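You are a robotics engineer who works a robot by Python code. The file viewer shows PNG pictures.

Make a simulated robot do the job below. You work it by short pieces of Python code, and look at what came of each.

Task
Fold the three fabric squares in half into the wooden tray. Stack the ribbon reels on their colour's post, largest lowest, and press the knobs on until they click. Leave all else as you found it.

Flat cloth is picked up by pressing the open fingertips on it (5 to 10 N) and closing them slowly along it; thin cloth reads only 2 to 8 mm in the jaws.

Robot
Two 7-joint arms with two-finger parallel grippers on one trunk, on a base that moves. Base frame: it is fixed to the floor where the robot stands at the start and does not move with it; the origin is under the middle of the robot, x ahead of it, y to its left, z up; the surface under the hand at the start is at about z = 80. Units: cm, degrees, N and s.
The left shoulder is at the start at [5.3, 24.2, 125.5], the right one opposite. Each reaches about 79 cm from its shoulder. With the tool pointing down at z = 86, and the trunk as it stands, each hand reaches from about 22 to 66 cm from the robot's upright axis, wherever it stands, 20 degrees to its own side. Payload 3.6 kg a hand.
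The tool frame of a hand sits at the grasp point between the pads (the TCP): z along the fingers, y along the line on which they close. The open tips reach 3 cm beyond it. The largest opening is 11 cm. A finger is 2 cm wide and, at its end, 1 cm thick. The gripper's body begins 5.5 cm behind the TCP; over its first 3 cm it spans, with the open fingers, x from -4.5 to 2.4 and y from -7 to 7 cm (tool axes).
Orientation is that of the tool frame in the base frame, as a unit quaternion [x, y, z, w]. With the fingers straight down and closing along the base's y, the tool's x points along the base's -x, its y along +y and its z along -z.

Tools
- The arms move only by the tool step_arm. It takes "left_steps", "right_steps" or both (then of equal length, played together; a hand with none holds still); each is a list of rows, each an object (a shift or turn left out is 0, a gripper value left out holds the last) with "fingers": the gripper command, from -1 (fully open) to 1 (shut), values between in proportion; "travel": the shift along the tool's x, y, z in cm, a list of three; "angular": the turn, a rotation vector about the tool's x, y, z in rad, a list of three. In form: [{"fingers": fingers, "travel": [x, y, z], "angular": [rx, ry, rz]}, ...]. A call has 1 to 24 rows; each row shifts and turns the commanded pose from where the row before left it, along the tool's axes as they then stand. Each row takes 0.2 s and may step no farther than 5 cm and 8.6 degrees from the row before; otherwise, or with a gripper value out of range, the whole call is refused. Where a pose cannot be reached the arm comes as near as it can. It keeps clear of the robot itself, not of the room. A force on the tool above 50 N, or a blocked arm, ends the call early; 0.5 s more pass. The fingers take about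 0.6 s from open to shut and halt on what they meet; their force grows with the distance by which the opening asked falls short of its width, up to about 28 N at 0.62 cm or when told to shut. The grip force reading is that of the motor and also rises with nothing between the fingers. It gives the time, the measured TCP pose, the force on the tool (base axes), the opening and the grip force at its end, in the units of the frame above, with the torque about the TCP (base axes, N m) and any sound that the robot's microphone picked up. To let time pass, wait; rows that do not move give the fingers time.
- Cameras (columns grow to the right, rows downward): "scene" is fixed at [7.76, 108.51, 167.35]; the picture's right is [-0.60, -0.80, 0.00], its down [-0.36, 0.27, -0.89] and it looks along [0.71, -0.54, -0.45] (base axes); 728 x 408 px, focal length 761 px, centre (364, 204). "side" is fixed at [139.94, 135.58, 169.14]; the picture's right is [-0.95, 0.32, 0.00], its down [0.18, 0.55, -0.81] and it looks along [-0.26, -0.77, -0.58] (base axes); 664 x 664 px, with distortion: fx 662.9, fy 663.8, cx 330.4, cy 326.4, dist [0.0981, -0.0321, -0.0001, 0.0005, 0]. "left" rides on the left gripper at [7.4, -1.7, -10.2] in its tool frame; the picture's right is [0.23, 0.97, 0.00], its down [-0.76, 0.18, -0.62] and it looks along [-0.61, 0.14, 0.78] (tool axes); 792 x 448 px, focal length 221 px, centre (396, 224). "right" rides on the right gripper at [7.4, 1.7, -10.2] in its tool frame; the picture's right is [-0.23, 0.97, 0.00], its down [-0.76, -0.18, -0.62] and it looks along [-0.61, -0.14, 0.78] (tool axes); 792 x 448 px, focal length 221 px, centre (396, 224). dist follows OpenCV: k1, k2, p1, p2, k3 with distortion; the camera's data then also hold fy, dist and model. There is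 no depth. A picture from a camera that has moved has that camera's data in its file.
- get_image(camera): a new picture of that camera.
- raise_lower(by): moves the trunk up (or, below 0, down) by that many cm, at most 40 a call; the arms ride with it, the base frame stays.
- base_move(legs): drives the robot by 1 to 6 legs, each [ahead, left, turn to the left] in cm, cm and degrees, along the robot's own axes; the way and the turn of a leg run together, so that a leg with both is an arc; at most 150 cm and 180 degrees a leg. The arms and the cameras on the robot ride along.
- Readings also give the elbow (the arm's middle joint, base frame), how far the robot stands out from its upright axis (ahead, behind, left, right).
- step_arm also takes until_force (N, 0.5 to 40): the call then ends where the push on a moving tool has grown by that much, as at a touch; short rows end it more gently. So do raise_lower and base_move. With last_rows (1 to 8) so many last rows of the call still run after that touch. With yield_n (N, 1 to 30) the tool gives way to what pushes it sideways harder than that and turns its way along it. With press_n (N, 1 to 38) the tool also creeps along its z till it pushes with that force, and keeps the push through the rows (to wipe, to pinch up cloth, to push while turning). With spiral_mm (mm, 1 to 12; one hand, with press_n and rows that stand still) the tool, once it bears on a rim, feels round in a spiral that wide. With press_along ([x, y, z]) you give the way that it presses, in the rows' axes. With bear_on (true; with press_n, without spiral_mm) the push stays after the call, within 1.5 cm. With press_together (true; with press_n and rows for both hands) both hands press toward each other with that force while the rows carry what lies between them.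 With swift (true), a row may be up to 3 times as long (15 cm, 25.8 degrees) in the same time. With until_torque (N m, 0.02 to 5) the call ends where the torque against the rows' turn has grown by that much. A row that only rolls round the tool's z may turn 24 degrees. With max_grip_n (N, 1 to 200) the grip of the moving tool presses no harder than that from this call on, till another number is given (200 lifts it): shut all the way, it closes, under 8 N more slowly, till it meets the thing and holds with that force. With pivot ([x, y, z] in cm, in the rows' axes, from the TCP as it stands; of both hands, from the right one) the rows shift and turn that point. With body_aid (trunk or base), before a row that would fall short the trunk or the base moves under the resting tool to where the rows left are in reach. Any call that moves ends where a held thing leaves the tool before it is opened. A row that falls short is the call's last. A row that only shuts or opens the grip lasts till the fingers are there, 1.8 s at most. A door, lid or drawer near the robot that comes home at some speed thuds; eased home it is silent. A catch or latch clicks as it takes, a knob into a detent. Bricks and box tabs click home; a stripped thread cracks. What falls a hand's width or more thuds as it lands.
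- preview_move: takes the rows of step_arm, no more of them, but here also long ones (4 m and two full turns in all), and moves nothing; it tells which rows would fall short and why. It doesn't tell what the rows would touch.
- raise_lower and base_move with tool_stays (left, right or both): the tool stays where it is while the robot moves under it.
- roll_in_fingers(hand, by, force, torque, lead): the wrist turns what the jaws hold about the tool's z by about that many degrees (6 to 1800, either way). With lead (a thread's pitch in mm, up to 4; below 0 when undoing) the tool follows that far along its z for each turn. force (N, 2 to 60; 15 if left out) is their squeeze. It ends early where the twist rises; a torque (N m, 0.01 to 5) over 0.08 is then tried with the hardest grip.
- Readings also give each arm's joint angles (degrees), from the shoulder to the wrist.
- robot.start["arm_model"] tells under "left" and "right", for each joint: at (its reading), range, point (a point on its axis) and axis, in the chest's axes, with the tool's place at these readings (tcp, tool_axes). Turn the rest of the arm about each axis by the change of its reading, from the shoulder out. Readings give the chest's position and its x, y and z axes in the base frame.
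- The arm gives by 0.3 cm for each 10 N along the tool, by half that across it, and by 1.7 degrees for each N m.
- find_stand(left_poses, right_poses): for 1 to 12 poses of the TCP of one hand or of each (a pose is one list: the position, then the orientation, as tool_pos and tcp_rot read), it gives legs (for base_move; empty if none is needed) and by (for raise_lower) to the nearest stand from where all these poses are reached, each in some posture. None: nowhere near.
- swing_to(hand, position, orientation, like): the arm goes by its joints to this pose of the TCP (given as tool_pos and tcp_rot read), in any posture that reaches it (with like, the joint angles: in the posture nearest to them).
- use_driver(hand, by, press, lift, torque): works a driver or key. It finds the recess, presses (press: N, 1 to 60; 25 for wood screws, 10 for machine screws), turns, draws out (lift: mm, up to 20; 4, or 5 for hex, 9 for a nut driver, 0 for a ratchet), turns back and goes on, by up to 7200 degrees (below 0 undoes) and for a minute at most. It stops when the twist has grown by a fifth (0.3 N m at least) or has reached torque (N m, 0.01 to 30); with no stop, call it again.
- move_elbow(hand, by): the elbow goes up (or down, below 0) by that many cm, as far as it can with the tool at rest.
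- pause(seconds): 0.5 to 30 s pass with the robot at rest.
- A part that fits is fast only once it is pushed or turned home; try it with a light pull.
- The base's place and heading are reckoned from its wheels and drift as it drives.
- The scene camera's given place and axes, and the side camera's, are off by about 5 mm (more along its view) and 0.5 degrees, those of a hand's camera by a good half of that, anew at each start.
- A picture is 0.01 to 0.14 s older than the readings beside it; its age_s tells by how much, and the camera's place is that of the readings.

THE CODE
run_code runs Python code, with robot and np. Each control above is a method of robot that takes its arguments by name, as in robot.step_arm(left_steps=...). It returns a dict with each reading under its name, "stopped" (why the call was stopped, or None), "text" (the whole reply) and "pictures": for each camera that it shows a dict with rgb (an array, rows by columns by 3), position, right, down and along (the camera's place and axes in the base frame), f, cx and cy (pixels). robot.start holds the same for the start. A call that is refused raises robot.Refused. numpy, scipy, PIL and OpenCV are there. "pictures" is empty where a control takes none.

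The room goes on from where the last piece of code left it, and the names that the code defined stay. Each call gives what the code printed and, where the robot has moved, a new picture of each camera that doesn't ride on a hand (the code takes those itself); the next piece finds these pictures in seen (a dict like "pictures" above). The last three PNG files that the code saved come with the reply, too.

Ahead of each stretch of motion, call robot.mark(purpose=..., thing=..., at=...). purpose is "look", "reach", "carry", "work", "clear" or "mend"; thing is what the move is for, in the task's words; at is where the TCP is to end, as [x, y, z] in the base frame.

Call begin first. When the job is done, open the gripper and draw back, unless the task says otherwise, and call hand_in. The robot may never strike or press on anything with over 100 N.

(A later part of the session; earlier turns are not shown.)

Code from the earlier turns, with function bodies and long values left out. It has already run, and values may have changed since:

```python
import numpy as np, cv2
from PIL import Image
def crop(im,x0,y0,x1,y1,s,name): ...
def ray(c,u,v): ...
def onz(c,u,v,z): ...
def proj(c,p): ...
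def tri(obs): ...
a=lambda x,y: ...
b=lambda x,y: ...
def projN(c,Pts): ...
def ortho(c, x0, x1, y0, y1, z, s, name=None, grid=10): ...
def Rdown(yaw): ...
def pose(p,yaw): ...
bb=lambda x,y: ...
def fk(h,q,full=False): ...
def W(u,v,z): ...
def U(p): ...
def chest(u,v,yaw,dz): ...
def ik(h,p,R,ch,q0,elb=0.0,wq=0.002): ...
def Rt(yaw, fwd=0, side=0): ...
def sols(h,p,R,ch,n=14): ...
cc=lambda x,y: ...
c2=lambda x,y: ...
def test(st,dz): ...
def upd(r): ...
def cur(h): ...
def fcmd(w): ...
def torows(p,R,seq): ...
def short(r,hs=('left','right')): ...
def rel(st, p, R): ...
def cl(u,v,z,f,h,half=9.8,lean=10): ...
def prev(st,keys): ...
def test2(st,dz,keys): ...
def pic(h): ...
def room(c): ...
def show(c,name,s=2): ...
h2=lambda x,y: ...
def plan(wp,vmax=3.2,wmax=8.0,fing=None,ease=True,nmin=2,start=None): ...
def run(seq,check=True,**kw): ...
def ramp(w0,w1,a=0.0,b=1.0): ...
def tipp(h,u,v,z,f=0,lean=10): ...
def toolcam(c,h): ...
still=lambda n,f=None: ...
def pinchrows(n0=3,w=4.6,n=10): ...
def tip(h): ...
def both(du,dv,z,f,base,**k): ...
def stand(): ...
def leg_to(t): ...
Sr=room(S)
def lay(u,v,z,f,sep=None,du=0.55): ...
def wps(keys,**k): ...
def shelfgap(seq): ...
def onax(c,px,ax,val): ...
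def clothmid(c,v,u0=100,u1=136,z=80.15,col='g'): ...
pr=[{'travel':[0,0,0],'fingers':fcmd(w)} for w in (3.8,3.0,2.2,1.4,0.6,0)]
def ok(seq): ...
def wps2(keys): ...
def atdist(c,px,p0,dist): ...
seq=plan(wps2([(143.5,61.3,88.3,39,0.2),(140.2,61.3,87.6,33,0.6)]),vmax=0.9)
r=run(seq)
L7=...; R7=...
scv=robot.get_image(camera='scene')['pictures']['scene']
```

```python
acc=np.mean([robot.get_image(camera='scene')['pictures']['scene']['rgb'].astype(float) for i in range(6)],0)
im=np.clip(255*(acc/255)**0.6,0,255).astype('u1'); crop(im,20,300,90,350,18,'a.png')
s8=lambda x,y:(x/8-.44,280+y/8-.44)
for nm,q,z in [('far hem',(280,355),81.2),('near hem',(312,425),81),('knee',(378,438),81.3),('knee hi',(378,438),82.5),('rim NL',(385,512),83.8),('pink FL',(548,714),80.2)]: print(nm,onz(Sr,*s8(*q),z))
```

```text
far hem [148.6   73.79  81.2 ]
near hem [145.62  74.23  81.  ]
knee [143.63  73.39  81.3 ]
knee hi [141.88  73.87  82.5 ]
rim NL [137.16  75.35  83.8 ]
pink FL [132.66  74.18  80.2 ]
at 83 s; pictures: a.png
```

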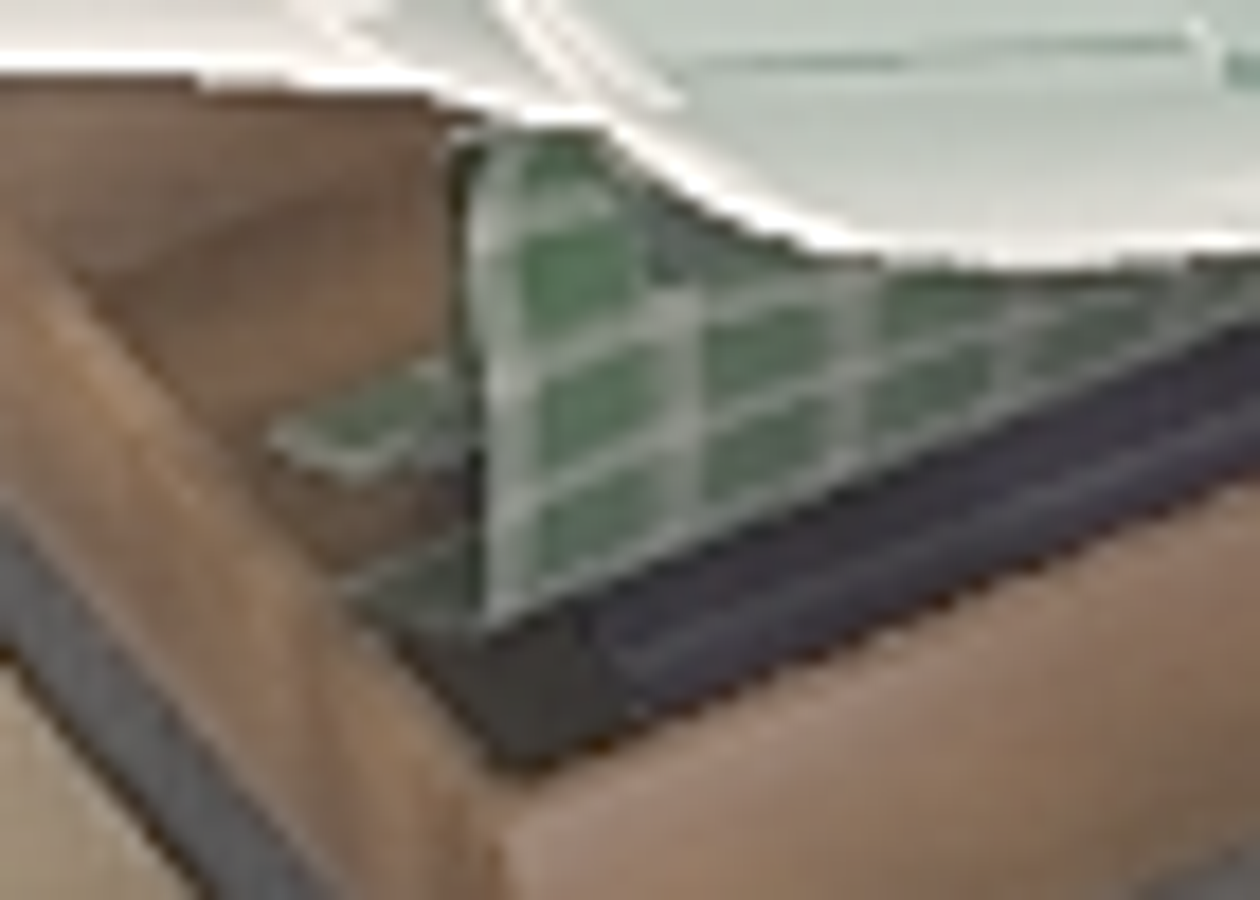

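```python
robot.mark(purpose='mend',thing='green fabric square',at=W(*lay(138.2,61.3,82.7,17)['right'][0]).tolist())
seq=plan(wps2([(141.8,61.3,91.5,40,.55),(145.8,61.3,93.3,47,0.1),(151.0,61.3,92.9,53,-1.3)]),vmax=1.7); print(shelfgap(seq))
r=run(seq); short(r)
seq=plan(wps2([(151.0,61.3,90.4,52,-1.3),(149.3,61.3,89.0,48,-1.0),(146.8,61.3,88.5,44,-0.4),(144.0,61.3,87.7,39,0.2),(141.4,61.3,85.2,30,0.5)]),vmax=0.95); print(len(seq['left']))
r=run(seq); short(r)
L7=pic('left');R7=pic('right'); show(L7,'a.png');show(R7,'b.png')
def sceneavg(n=4):
    return np.mean([robot.get_image(camera='scene')['pictures']['scene']['rgb'].astype(float) for i in range(n)],0)
im=np.clip(255*(sceneavg()/255)**0.6,0,255).astype('u1'); crop(im,20,300,90,350,14,'c.png')
```

```text
[7.2 6.1 5.2 4.3 3.4 2.9 2.9 3.2 2.7 2.4]
t 85.6 stopped: None
  left uvz [148.58  71.32  94.7 ] z [ 0.79 -0.17 -0.59] F [0.3, -1.1, 0.6] w 0.2 g 28.2 q [77, 27, -95, 67, -160, 36, -27] el [112.  91. 116.]
  right uvz [149.87  51.35  94.55] z [ 0.78  0.18 -0.59] F [-0.2, 0.6, -0.3] w 0.62 g 12.5 q [79, 4, -102, 46, -156, 36, -23] el [113.  31. 116.]
  > left joints allow a turn about the tool's z of: [180.0, -220.0]
  > right joints allow a turn about the tool's z of: [210.0, -190.0]
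17
t 89.9 stopped: None
  left uvz [139.9   71.17  87.78] z [ 0.5  -0.17 -0.85] F [0.5, -0.9, 0.6] w 0.2 g 28.0 q [78, 30, -104, 75, -136, 46, -40] el [111.  92. 117.]
  right uvz [139.51  51.34  87.6 ] z [ 0.5   0.17 -0.85] F [0.0, 0.5, -0.2] w 0.63 g 12.3 q [78, 10, -105, 64, -139, 51, -33] el [113.  28. 116.]
  > left joints allow a turn about the tool's z of: [170.0, -240.0]
  > right joints allow a turn about the tool's z of: [230.0, -160.0]
at 90 s; pictures: scene, side, a.png, b.png, c.png
```

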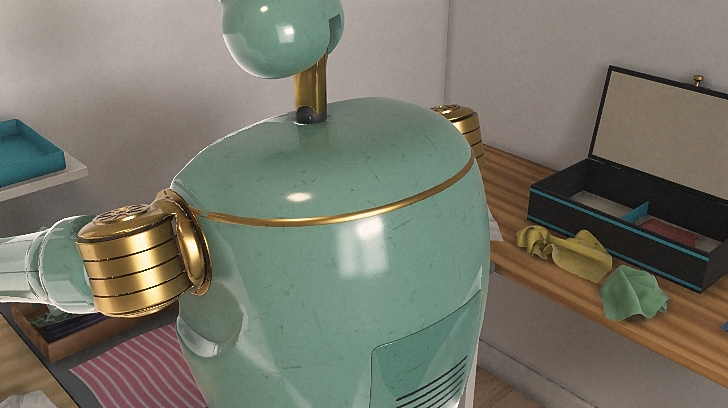

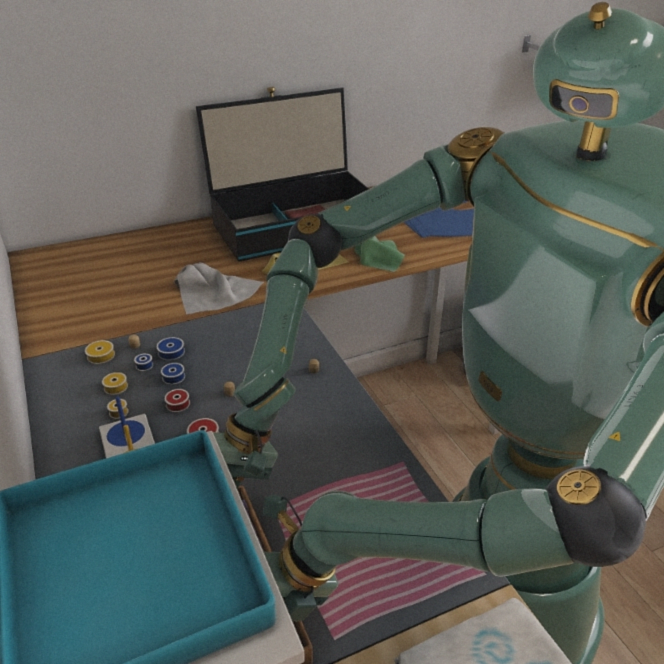

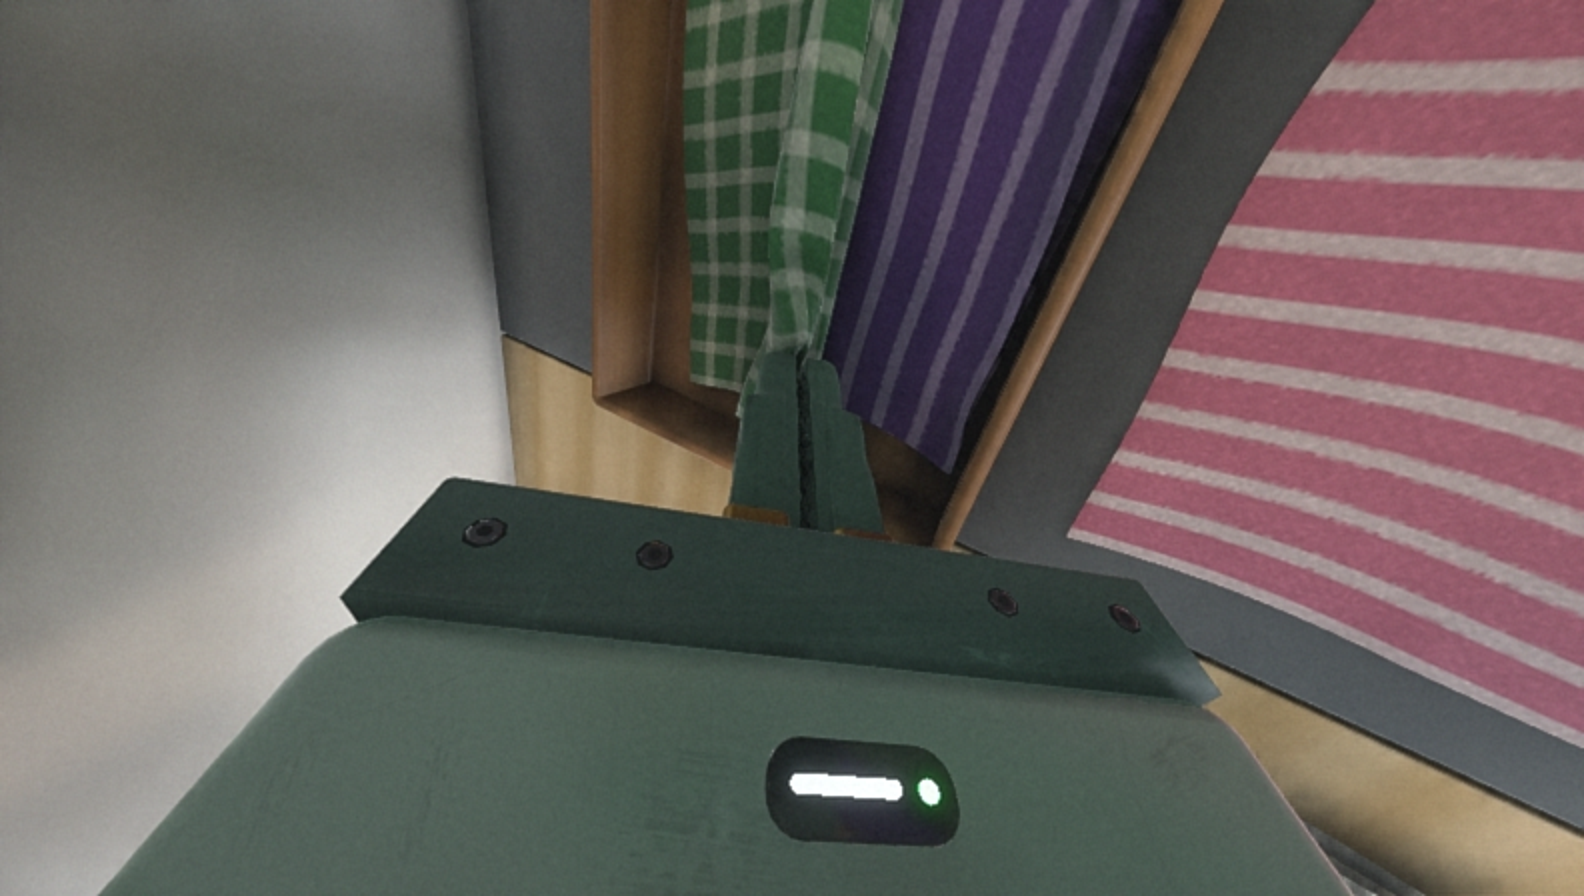

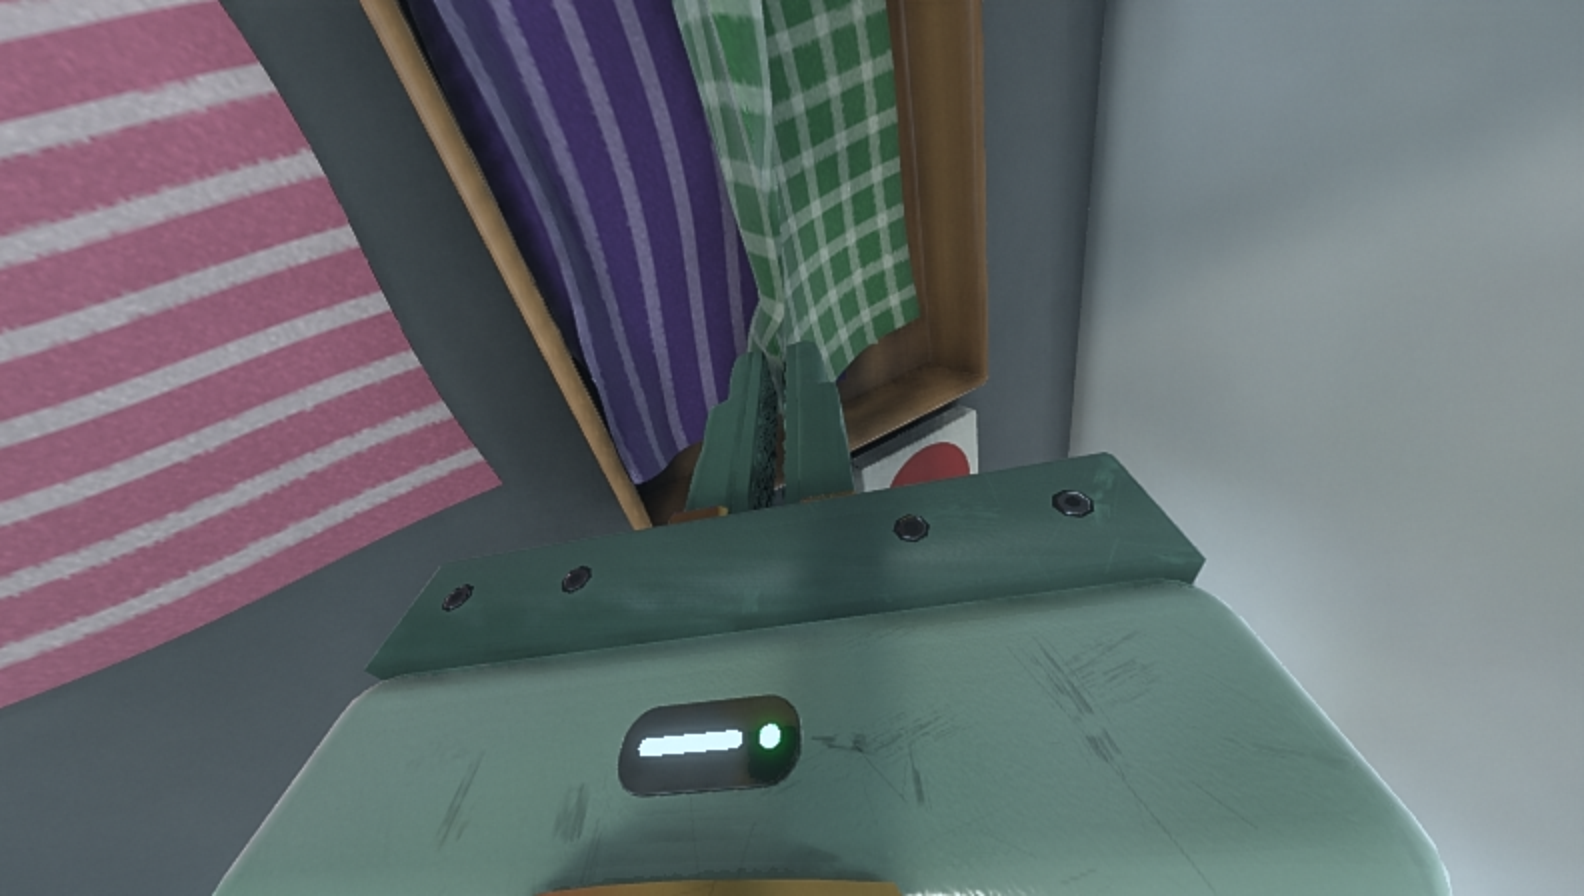

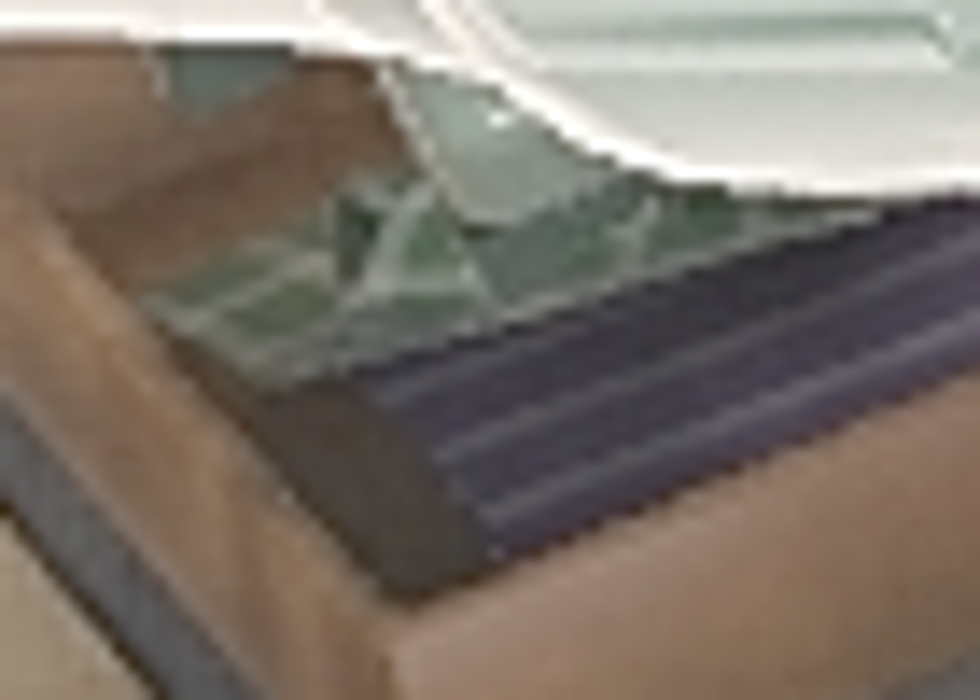

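```python
robot.mark(purpose='carry',thing='green fabric square',at=W(*lay(138.5,61.3,82.9,18)['right'][0]).tolist())
seq=plan(wps2([(139.7,61.3,83.5,23,0.5),(138.5,61.3,82.9,18,0.5)]),vmax=0.8,wmax=3.5)
r=run(seq); short(r)
L7=pic('left');R7=pic('right'); show(L7,'a.png');show(R7,'b.png')
im=np.clip(255*(sceneavg()/255)**0.6,0,255).astype('u1'); crop(im,20,300,90,350,14,'c.png')
```

```text
t 91.4 stopped: None
  left uvz [137.63  71.24  85.7 ] z [ 0.3  -0.18 -0.94] F [0.9, -0.6, 0.3] w 0.2 g 28.0 q [78, 28, -104, 69, -118, 52, -55] el [112.  91. 116.]
  right uvz [137.11  51.42  85.65] z [ 0.3   0.18 -0.94] F [0.2, 0.7, 0.0] w 0.63 g 12.3 q [77, 9, -103, 58, -123, 56, -49] el [113.  29. 115.]
  > left joints allow a turn about the tool's z of: [120.0, -250.0]
  > right joints allow a turn about the tool's z of: [240.0, -130.0]
at 92 s; pictures: scene, side, a.png, b.png, c.png
```

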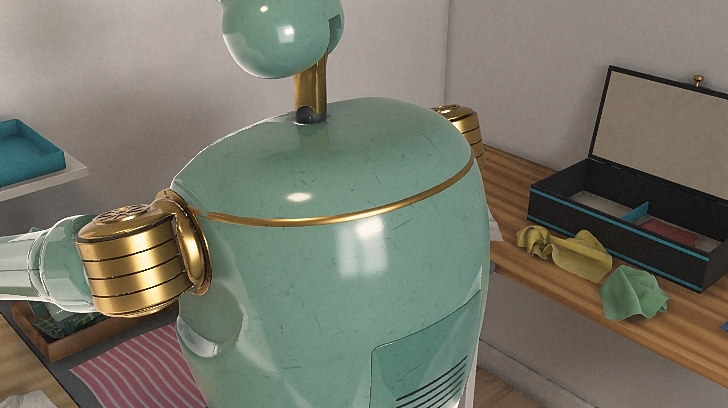

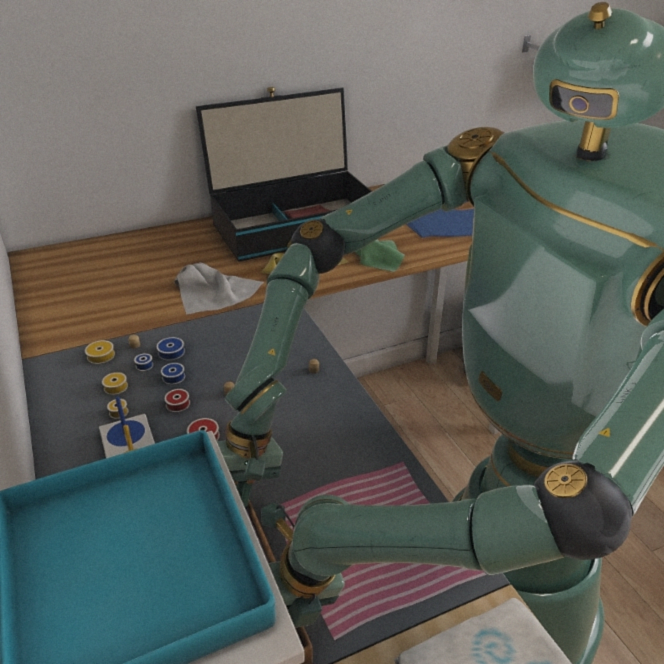

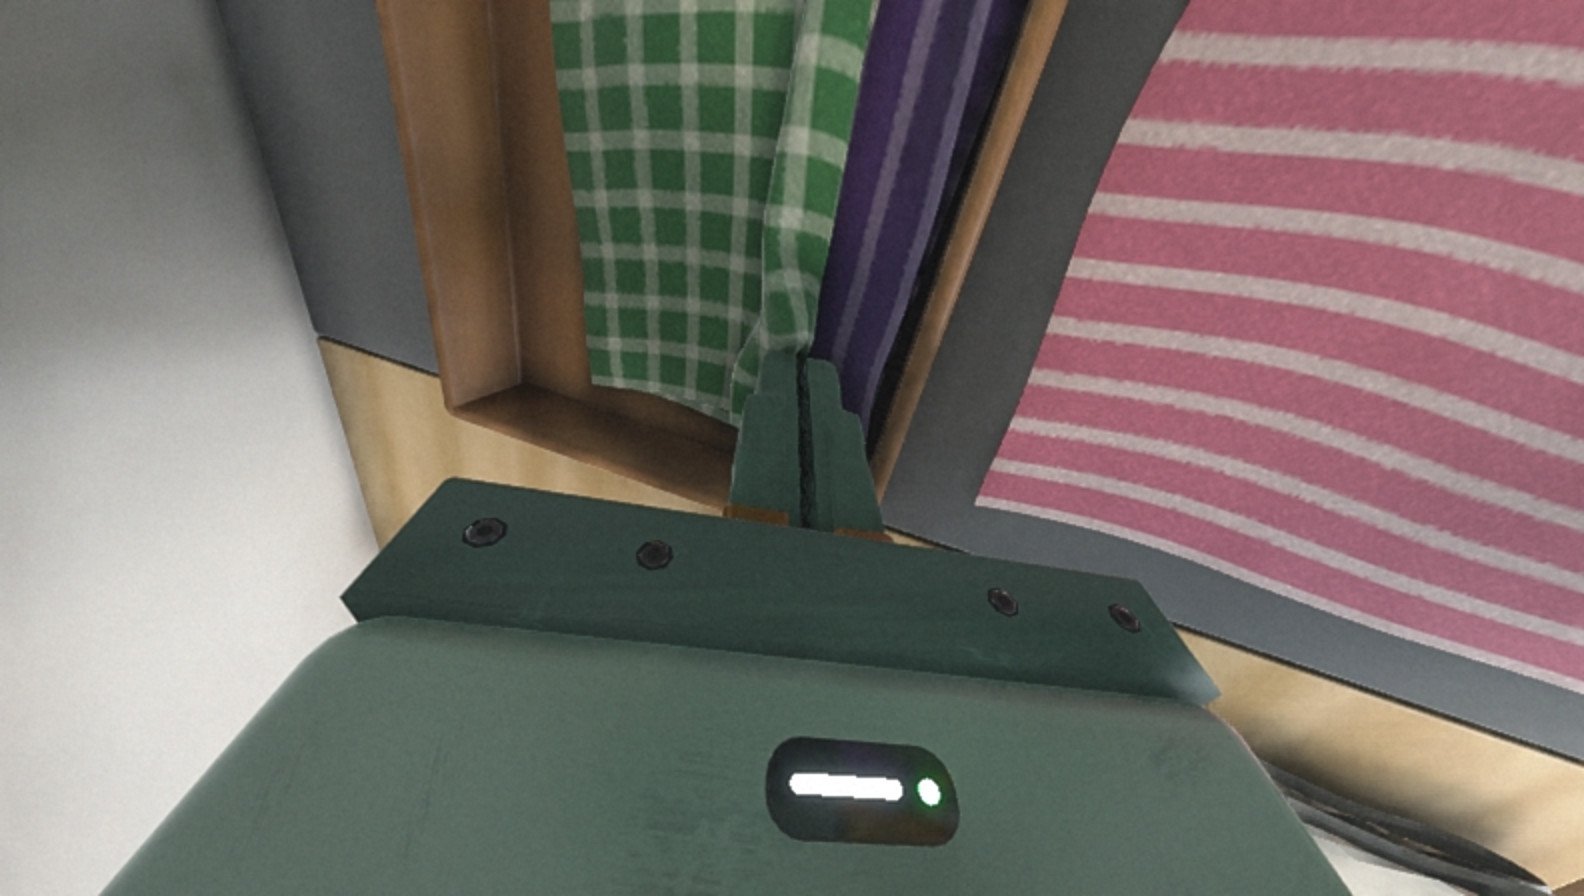

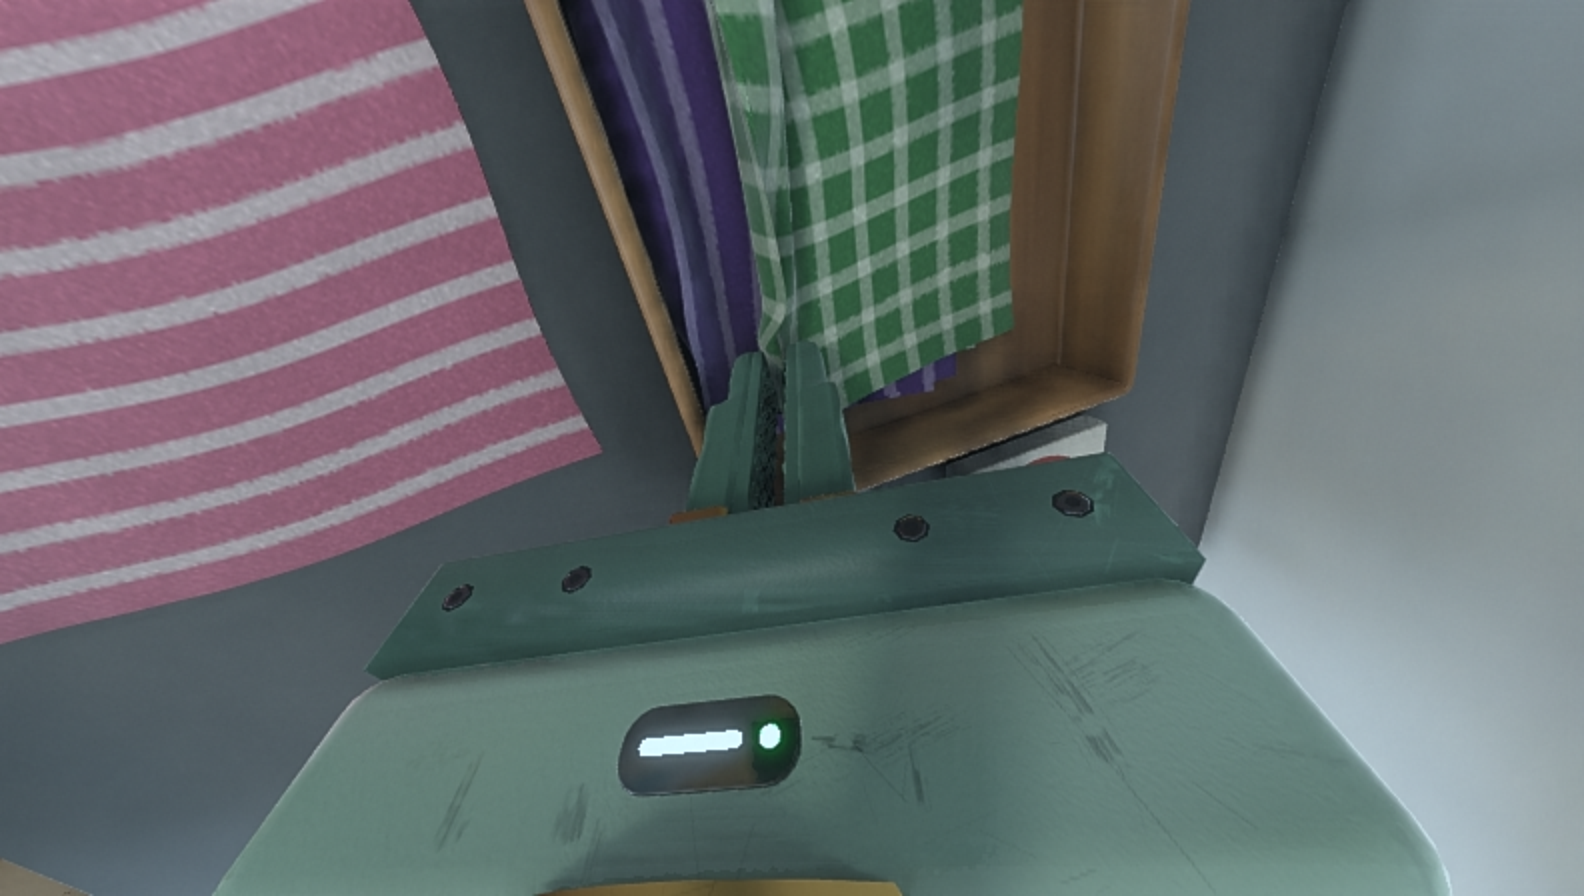

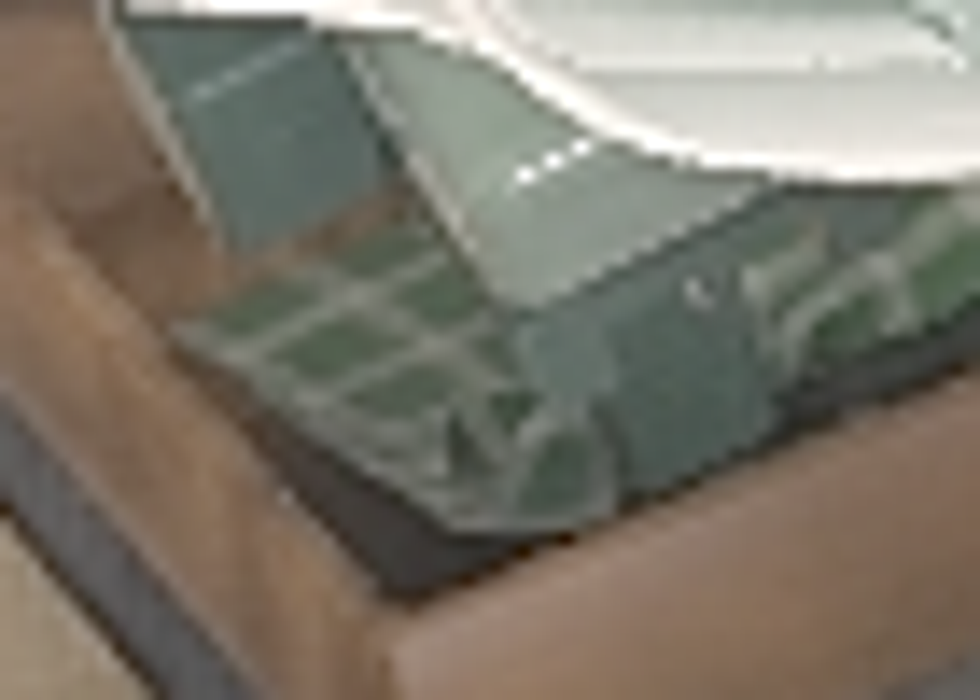

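```python
robot.mark(purpose='clear',thing='green fabric square',at=W(135.5,51.4,91).tolist())
r=upd(robot.step_arm(left_steps=still(1,fcmd(1.4)),right_steps=still(1,fcmd(1.6)))); short(r)
seq=plan(wps2([(138.3,61.3,85.5,16,.5),(136.0,61.5,88.3,12,.5)]),vmax=1.5,fing={'left':ramp(1.4,3.0,.55,1),'right':ramp(1.6,3.0,.55,1)})
r=run(seq); short(r)
L8=pic('left');R8=pic('right'); show(L8,'a.png');show(R8,'b.png')
A1=ortho(L8,100,158,44,80,80.8,18,None,5);A2=ortho(R8,100,158,44,80,80.8,18,None,5)
Image.fromarray(np.hstack([A1,A2])).save('c.png')
```

```text
t 92.1 stopped: None
  left uvz [137.62  71.3   85.73] z [ 0.3  -0.18 -0.94] F [0.5, -0.6, 0.2] w 1.4 g 0.0 q [78, 28, -104, 69, -118, 52, -55] el [112.  91. 117.]
  right uvz [137.06  51.32  85.58] z [ 0.3   0.18 -0.94] F [0.1, 0.1, -0.1] w 1.62 g 0.1 q [77, 9, -104, 58, -123, 56, -49] el [113.  29. 115.]
  > left joints allow a turn about the tool's z of: [120.0, -250.0]
  > right joints allow a turn about the tool's z of: [240.0, -130.0]
t 93.9 stopped: None
  left uvz [135.37  71.41  91.18] z [ 0.21 -0.16 -0.96] F [0.5, -0.6, 0.2] w 3.0 g 0.1 q [86, 32, -105, 79, -115, 63, -57] el [112.  93. 120.]
  right uvz [134.95  51.58  91.14] z [ 0.21  0.17 -0.96] F [0.0, 0.2, 0.0] w 3.02 g 0.0 q [84, 12, -103, 68, -119, 67, -49] el [114.  27. 119.]
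  > left joints allow a turn about the tool's z of: [120.0, -260.0]
  > right joints allow a turn about the tool's z of: [240.0, -120.0]
at 94 s; pictures: scene, side, a.png, b.png, c.png
```

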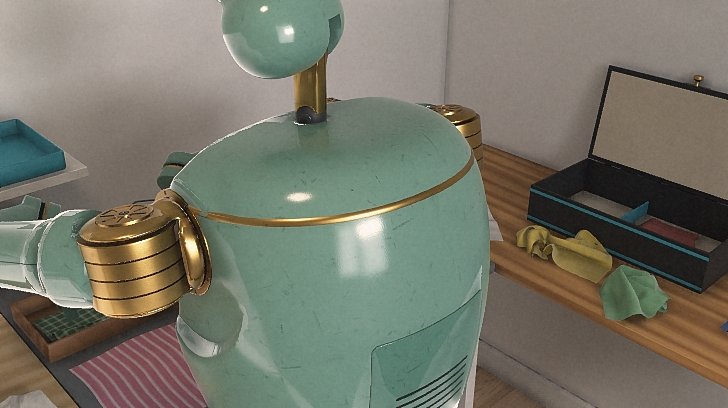

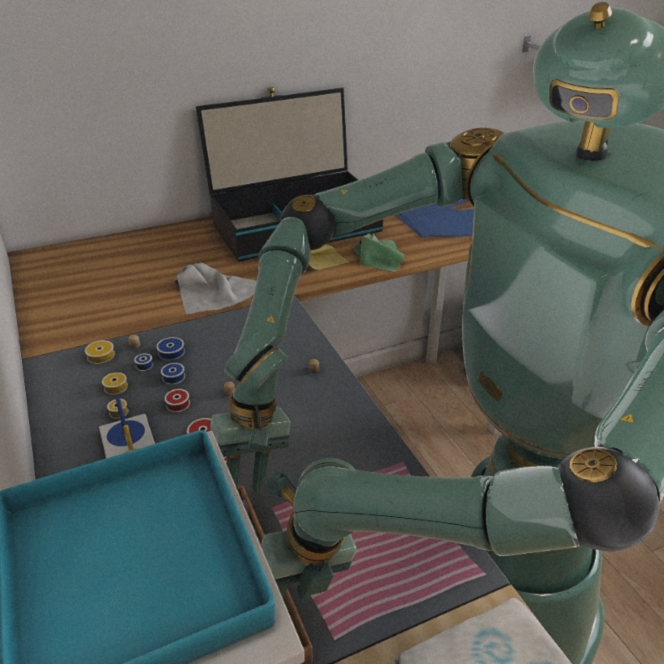

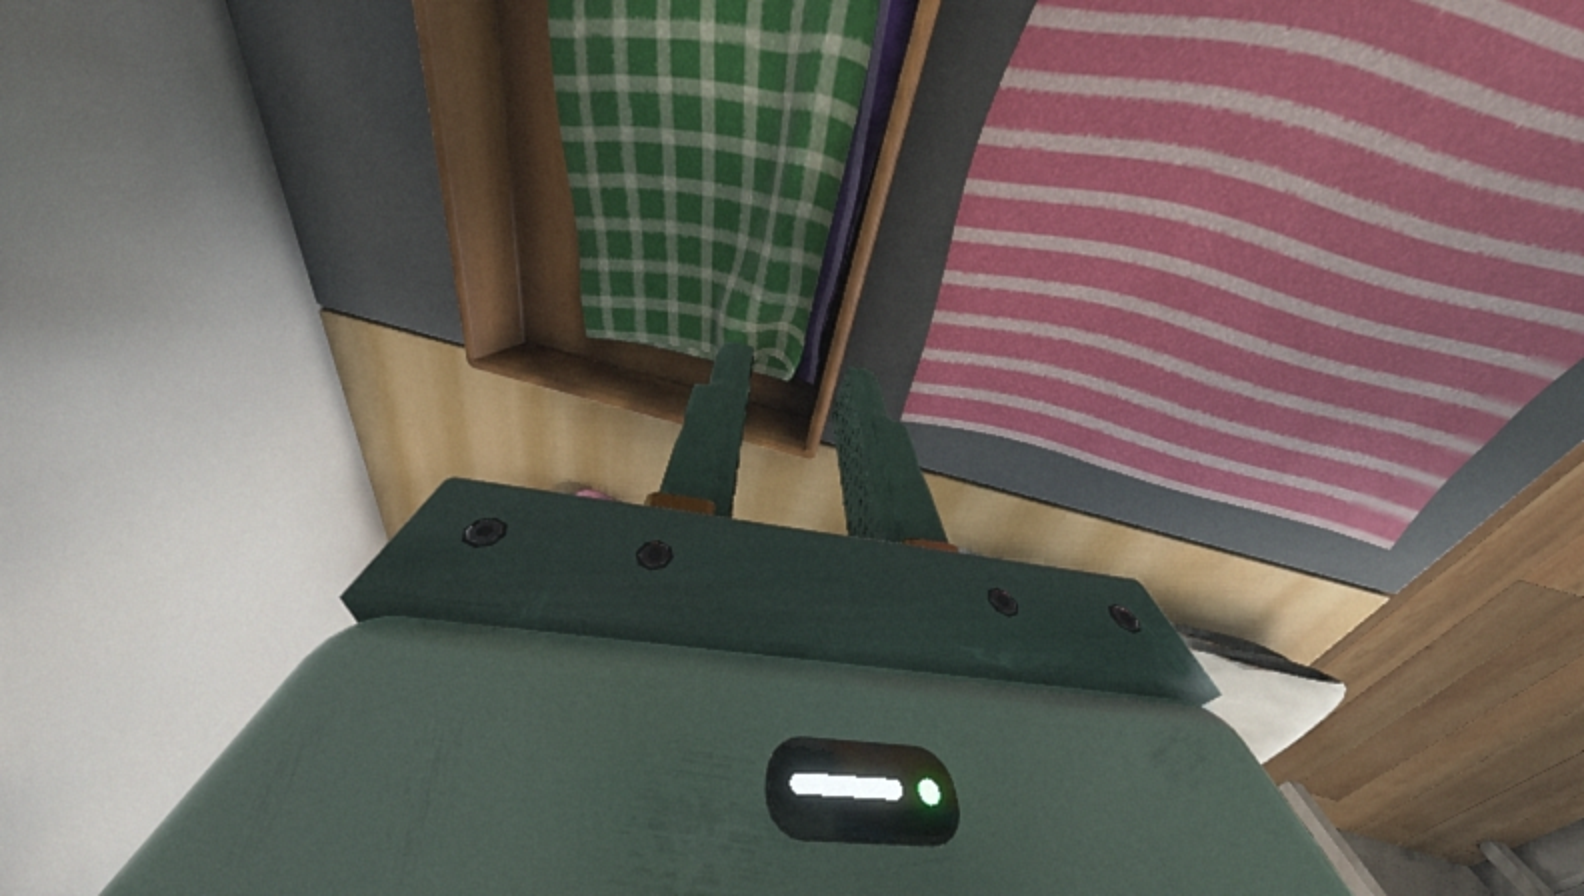

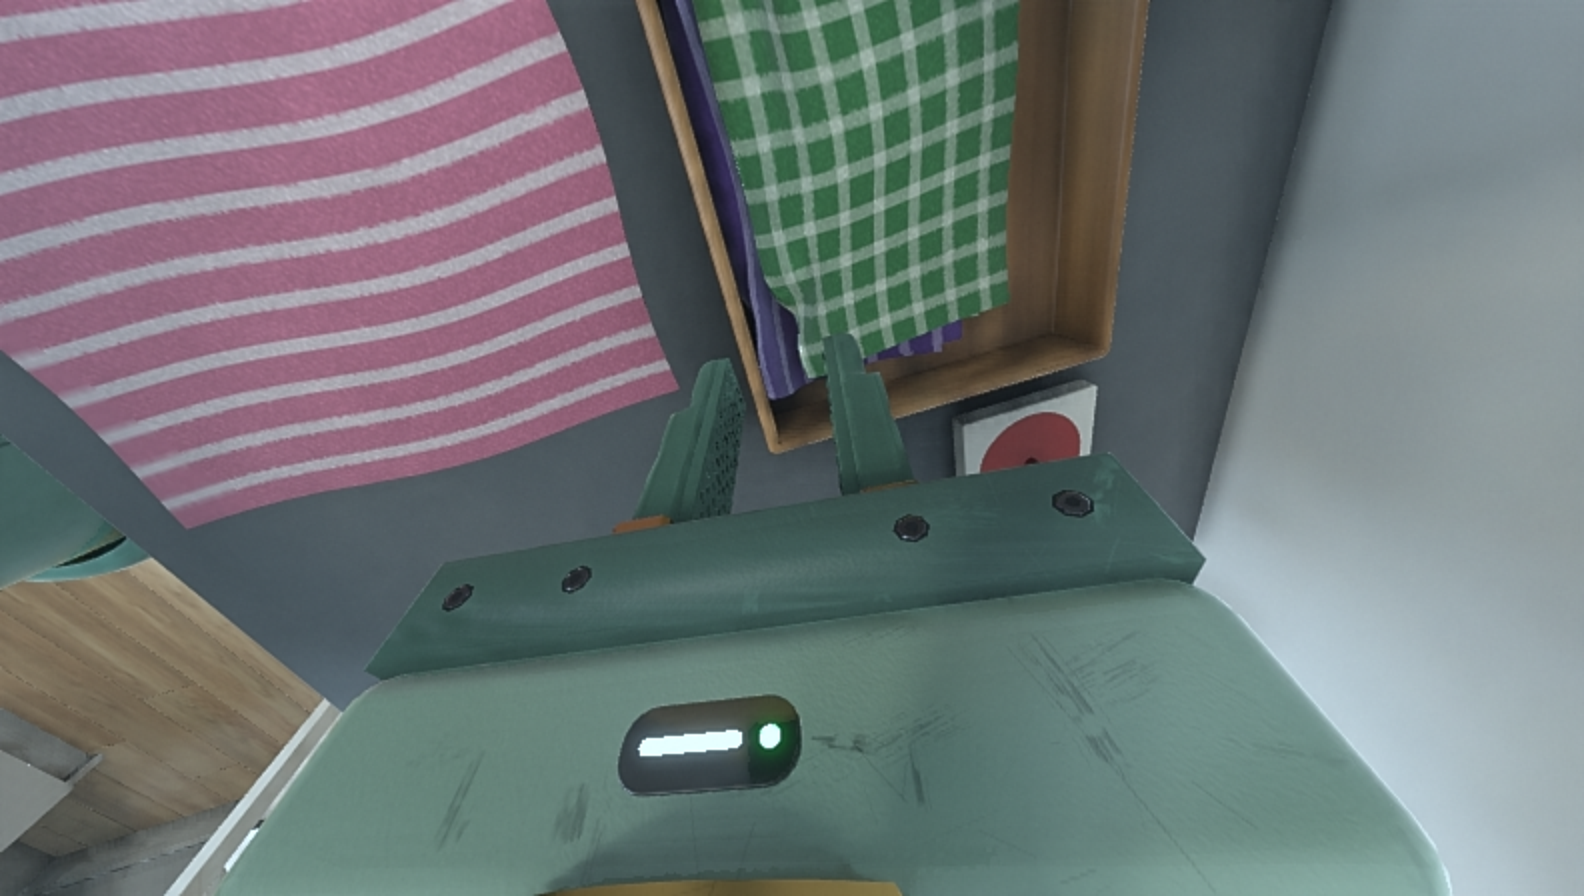

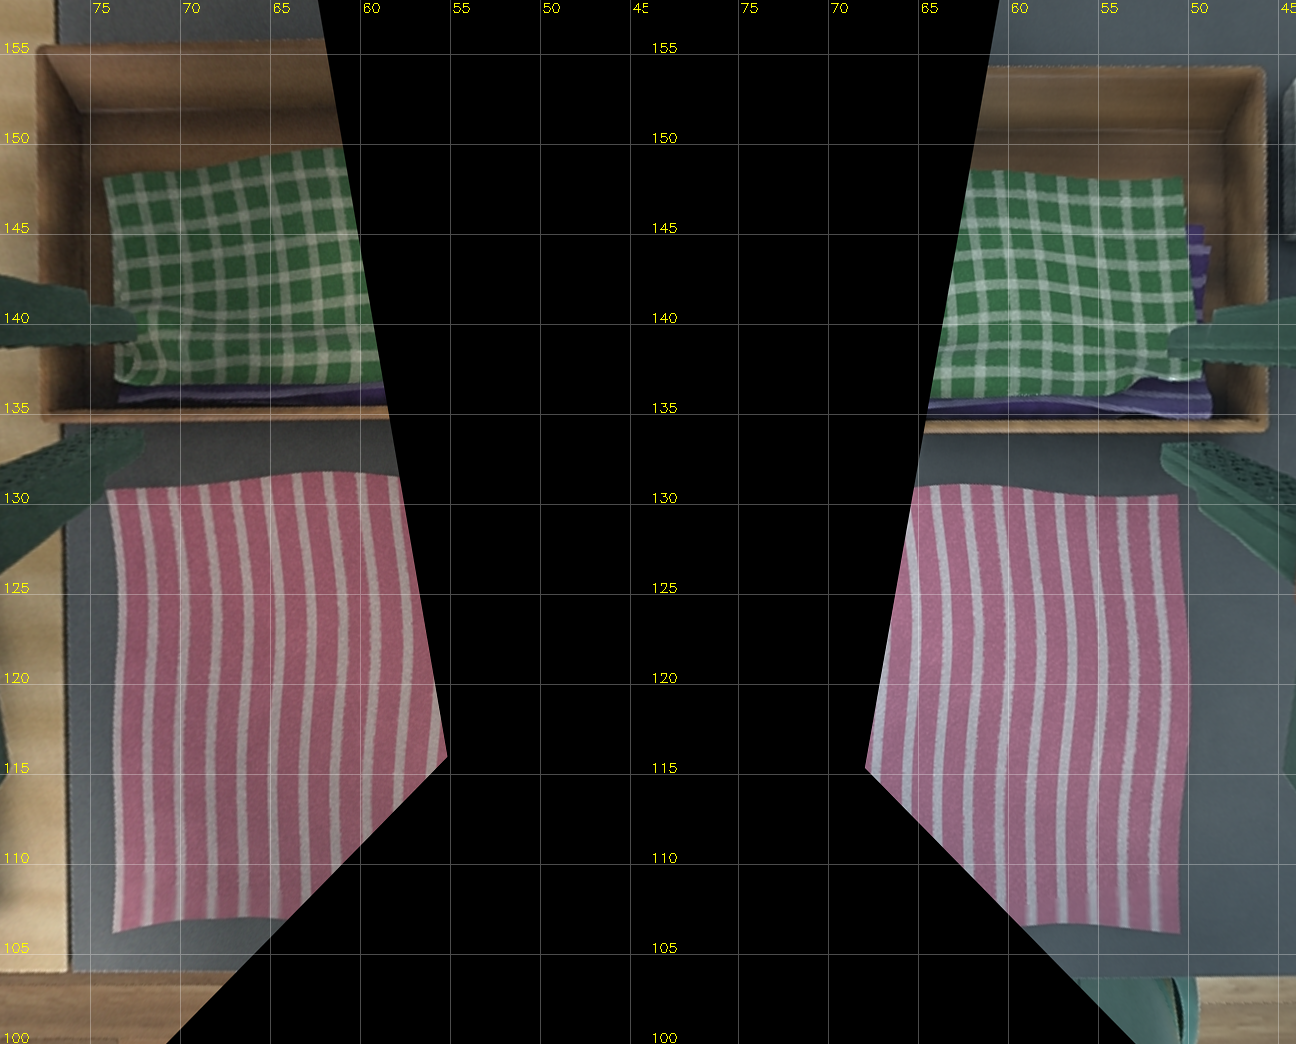

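```python
robot.mark(purpose='reach',thing='pink fabric square',at=W(118,51.9,83.2).tolist())
seq=plan({'left':[tipp('left',127,71.2,87.3,5),tipp('left',118.4,71.3,83.5)],'right':[tipp('right',126.5,52.2,87.3,5),tipp('right',118.0,52.3,83.5)]},vmax=3.0,fing={h:ramp(3.0,4.6,0,.5) for h in('left','right')})
r=run(seq); short(r)
L2=pic('left');R2=pic('right')
A1=ortho(L2,100,136,46,82,80.15,18,None,5);A2=ortho(R2,100,136,42,78,80.15,18,None,5)
Image.fromarray(np.hstack([A1,A2])).save('c.png')
print([np.round(clothmid(L2,v,104,133,col='p'),2) for v in(69,70.6,70.9,72.4)],[np.round(clothmid(R2,v,104,133,col='p'),2) for v in(54.3,52.6,52.2,50.8)])
```

```text
t 95.8 stopped: None
  left uvz [118.42  71.79  86.38] z [ 0.   -0.18 -0.98] F [0.4, -0.3, -0.2] w 4.7 g 0.0 q [82, 43, -113, 108, -125, 63, -36] el [108.  99. 119.]
  right uvz [117.94  51.8   86.38] z [-0.    0.17 -0.98] F [0.1, 0.0, -0.1] w 4.63 g 0.1 q [80, 20, -110, 99, -127, 69, -25] el [112.  23. 117.]
  > left joints allow a turn about the tool's z of: [150.0, -240.0]
  > right joints allow a turn about the tool's z of: [230.0, -160.0]
[array([106.4 , 128.35, 117.37]), array([120.3 , 130.95, 125.62]), array([106.15, 129.  , 117.57]), array([109.75, 130.9 , 120.32])] [array([105.75, 129.95, 117.85]), array([105.55, 129.95, 117.75]), array([105.5 , 130.  , 117.75]), array([105.35, 130.05, 117.7 ])]
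at 96 s; pictures: scene, side, c.png
```

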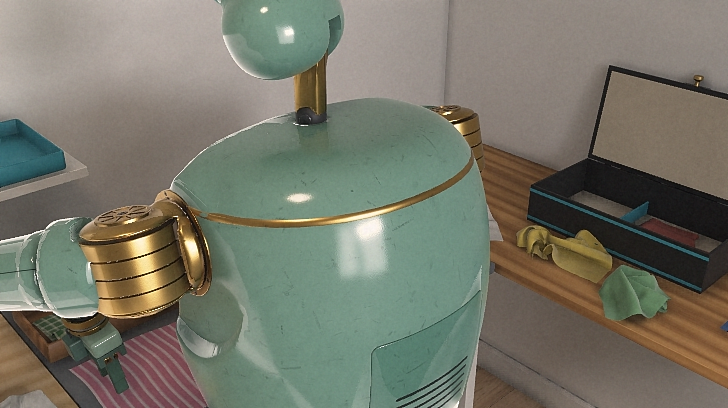

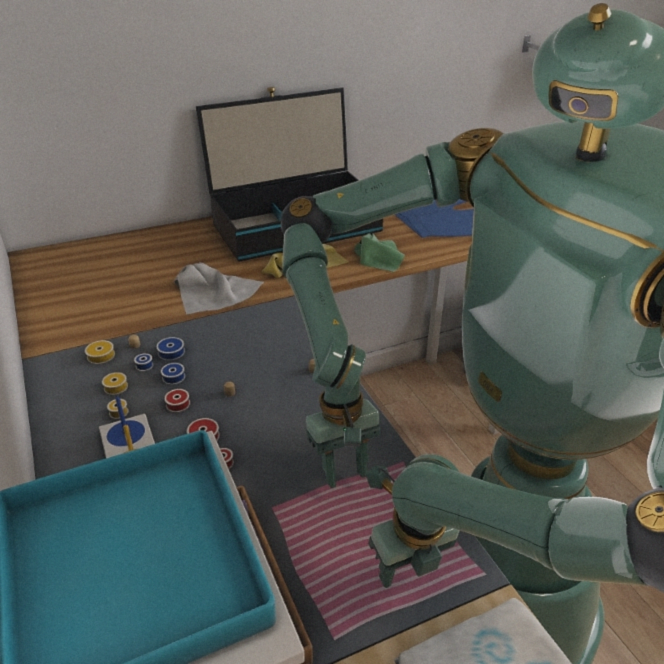

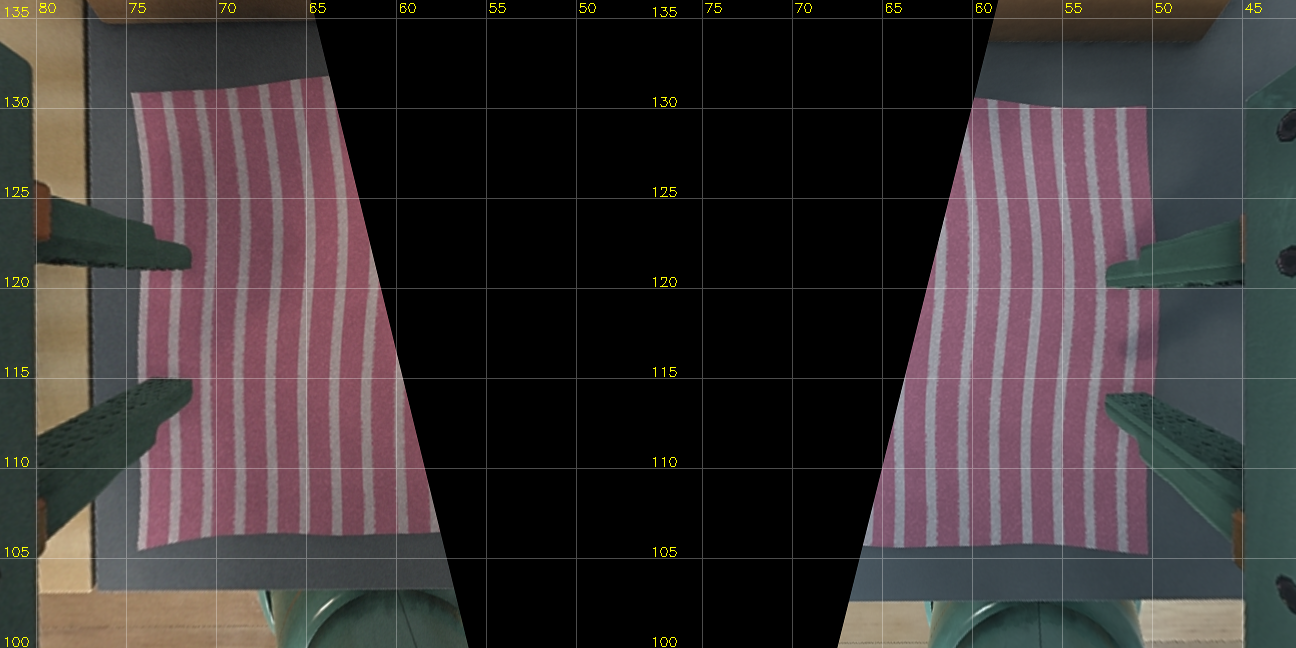

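```python
seq=plan({'left':[tipp('left',118.8,71.6,80.6)],'right':[tipp('right',118.05,52.3,80.5)]},vmax=1.5)
r=run(seq)
r=upd(robot.step_arm(left_steps=still(5),right_steps=still(5),press_n=7)); short(r)
if min(r['left_ft_force'][2],r['right_ft_force'][2])<4.5:
    r=upd(robot.step_arm(left_steps=still(3),right_steps=still(3),press_n=7)); short(r)
r=upd(robot.step_arm(left_steps=pr,right_steps=pr,press_n=7)); short(r)
L3=pic('left');R3=pic('right'); Image.fromarray(np.vstack([L3['rgb'],R3['rgb']])).save('a.png')
if all(0.12<r[h+'_gripper_width']<0.9 for h in('left','right')):
    robot.mark(purpose='work',thing='pink fabric square (fold in half)',at=W(120,51.5,99.5).tolist())
    G={h:tip(h) for h in('left','right')}; SEP=float(np.linalg.norm((G['left']-G['right'])[:2])); print(G,SEP)
    a1=both(0,0,84,0,G);a2=both(0,0,90,3,G);a3=both(1.5,-0.3,96.7,10,G)
    seq=plan({h:[a1[h],a2[h],a3[h]] for h in G},vmax=1.5,fing={'left':1,'right':1})
    r=run(seq); short(r)
    L3=pic('left');R3=pic('right'); Image.fromarray(np.vstack([L3['rgb'],R3['rgb']])).save('b.png')
    sdv=robot.get_image(camera='side')['pictures']['side']; crop(sdv['rgb'],280,420,480,620,4,'c.png')
```

```text
t 98.0 stopped: None
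  left uvz [118.74  72.04  83.27] z [-0.   -0.17 -0.99] F [0.1, 1.4, 6.8] w 4.48 g 0.0 q [78, 41, -113, 103, -125, 60, -38] el [108.  98. 117.]
  right uvz [118.04  51.87  83.21] z [-0.01  0.17 -0.99] F [1.3, -1.8, 6.3] w 4.62 g 0.0 q [76, 19, -110, 94, -128, 66, -27] el [112.  23. 115.]
  > left joints allow a turn about the tool's z of: [150.0, -240.0]
  > right joints allow a turn about the tool's z of: [230.0, -160.0]
t 100.6 stopped: None
  left uvz [118.88  71.95  83.27] z [-0.   -0.18 -0.98] F [1.0, -1.8, 7.7] w 0.22 g 28.0 q [78, 41, -112, 102, -124, 60, -38] el [108.  98. 117.]
  right uvz [118.    52.    83.23] z [ 0.    0.18 -0.98] F [-1.8, 1.0, 8.0] w 0.21 g 28.0 q [76, 19, -110, 94, -128, 66, -26] el [112.  23. 114.]
  > left joints allow a turn about the tool's z of: [150.0, -240.0]
  > right joints allow a turn about the tool's z of: [230.0, -160.0]
{'left': array([118.88,  71.4 ,  80.32]), 'right': array([118.01,  52.54,  80.28])} 18.885621948406012
t 104.0 stopped: None
  left uvz [119.81  71.57  99.27] z [ 0.17 -0.17 -0.97] F [0.9, -0.9, 0.0] w 0.22 g 28.1 q [97, 50, -108, 124, -128, 76, -34] el [107. 101. 125.]
  right uvz [119.11  51.72  99.23] z [ 0.17  0.17 -0.97] F [0.1, 0.8, -0.2] w 0.21 g 28.5 q [95, 24, -105, 114, -129, 79, -20] el [113.  21. 125.]
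  > left joints allow a turn about the tool's z of: [160.0, -240.0]
  > right joints allow a turn about the tool's z of: [220.0, -170.0]
at 105 s; pictures: scene, side, a.png, b.png, c.png
```

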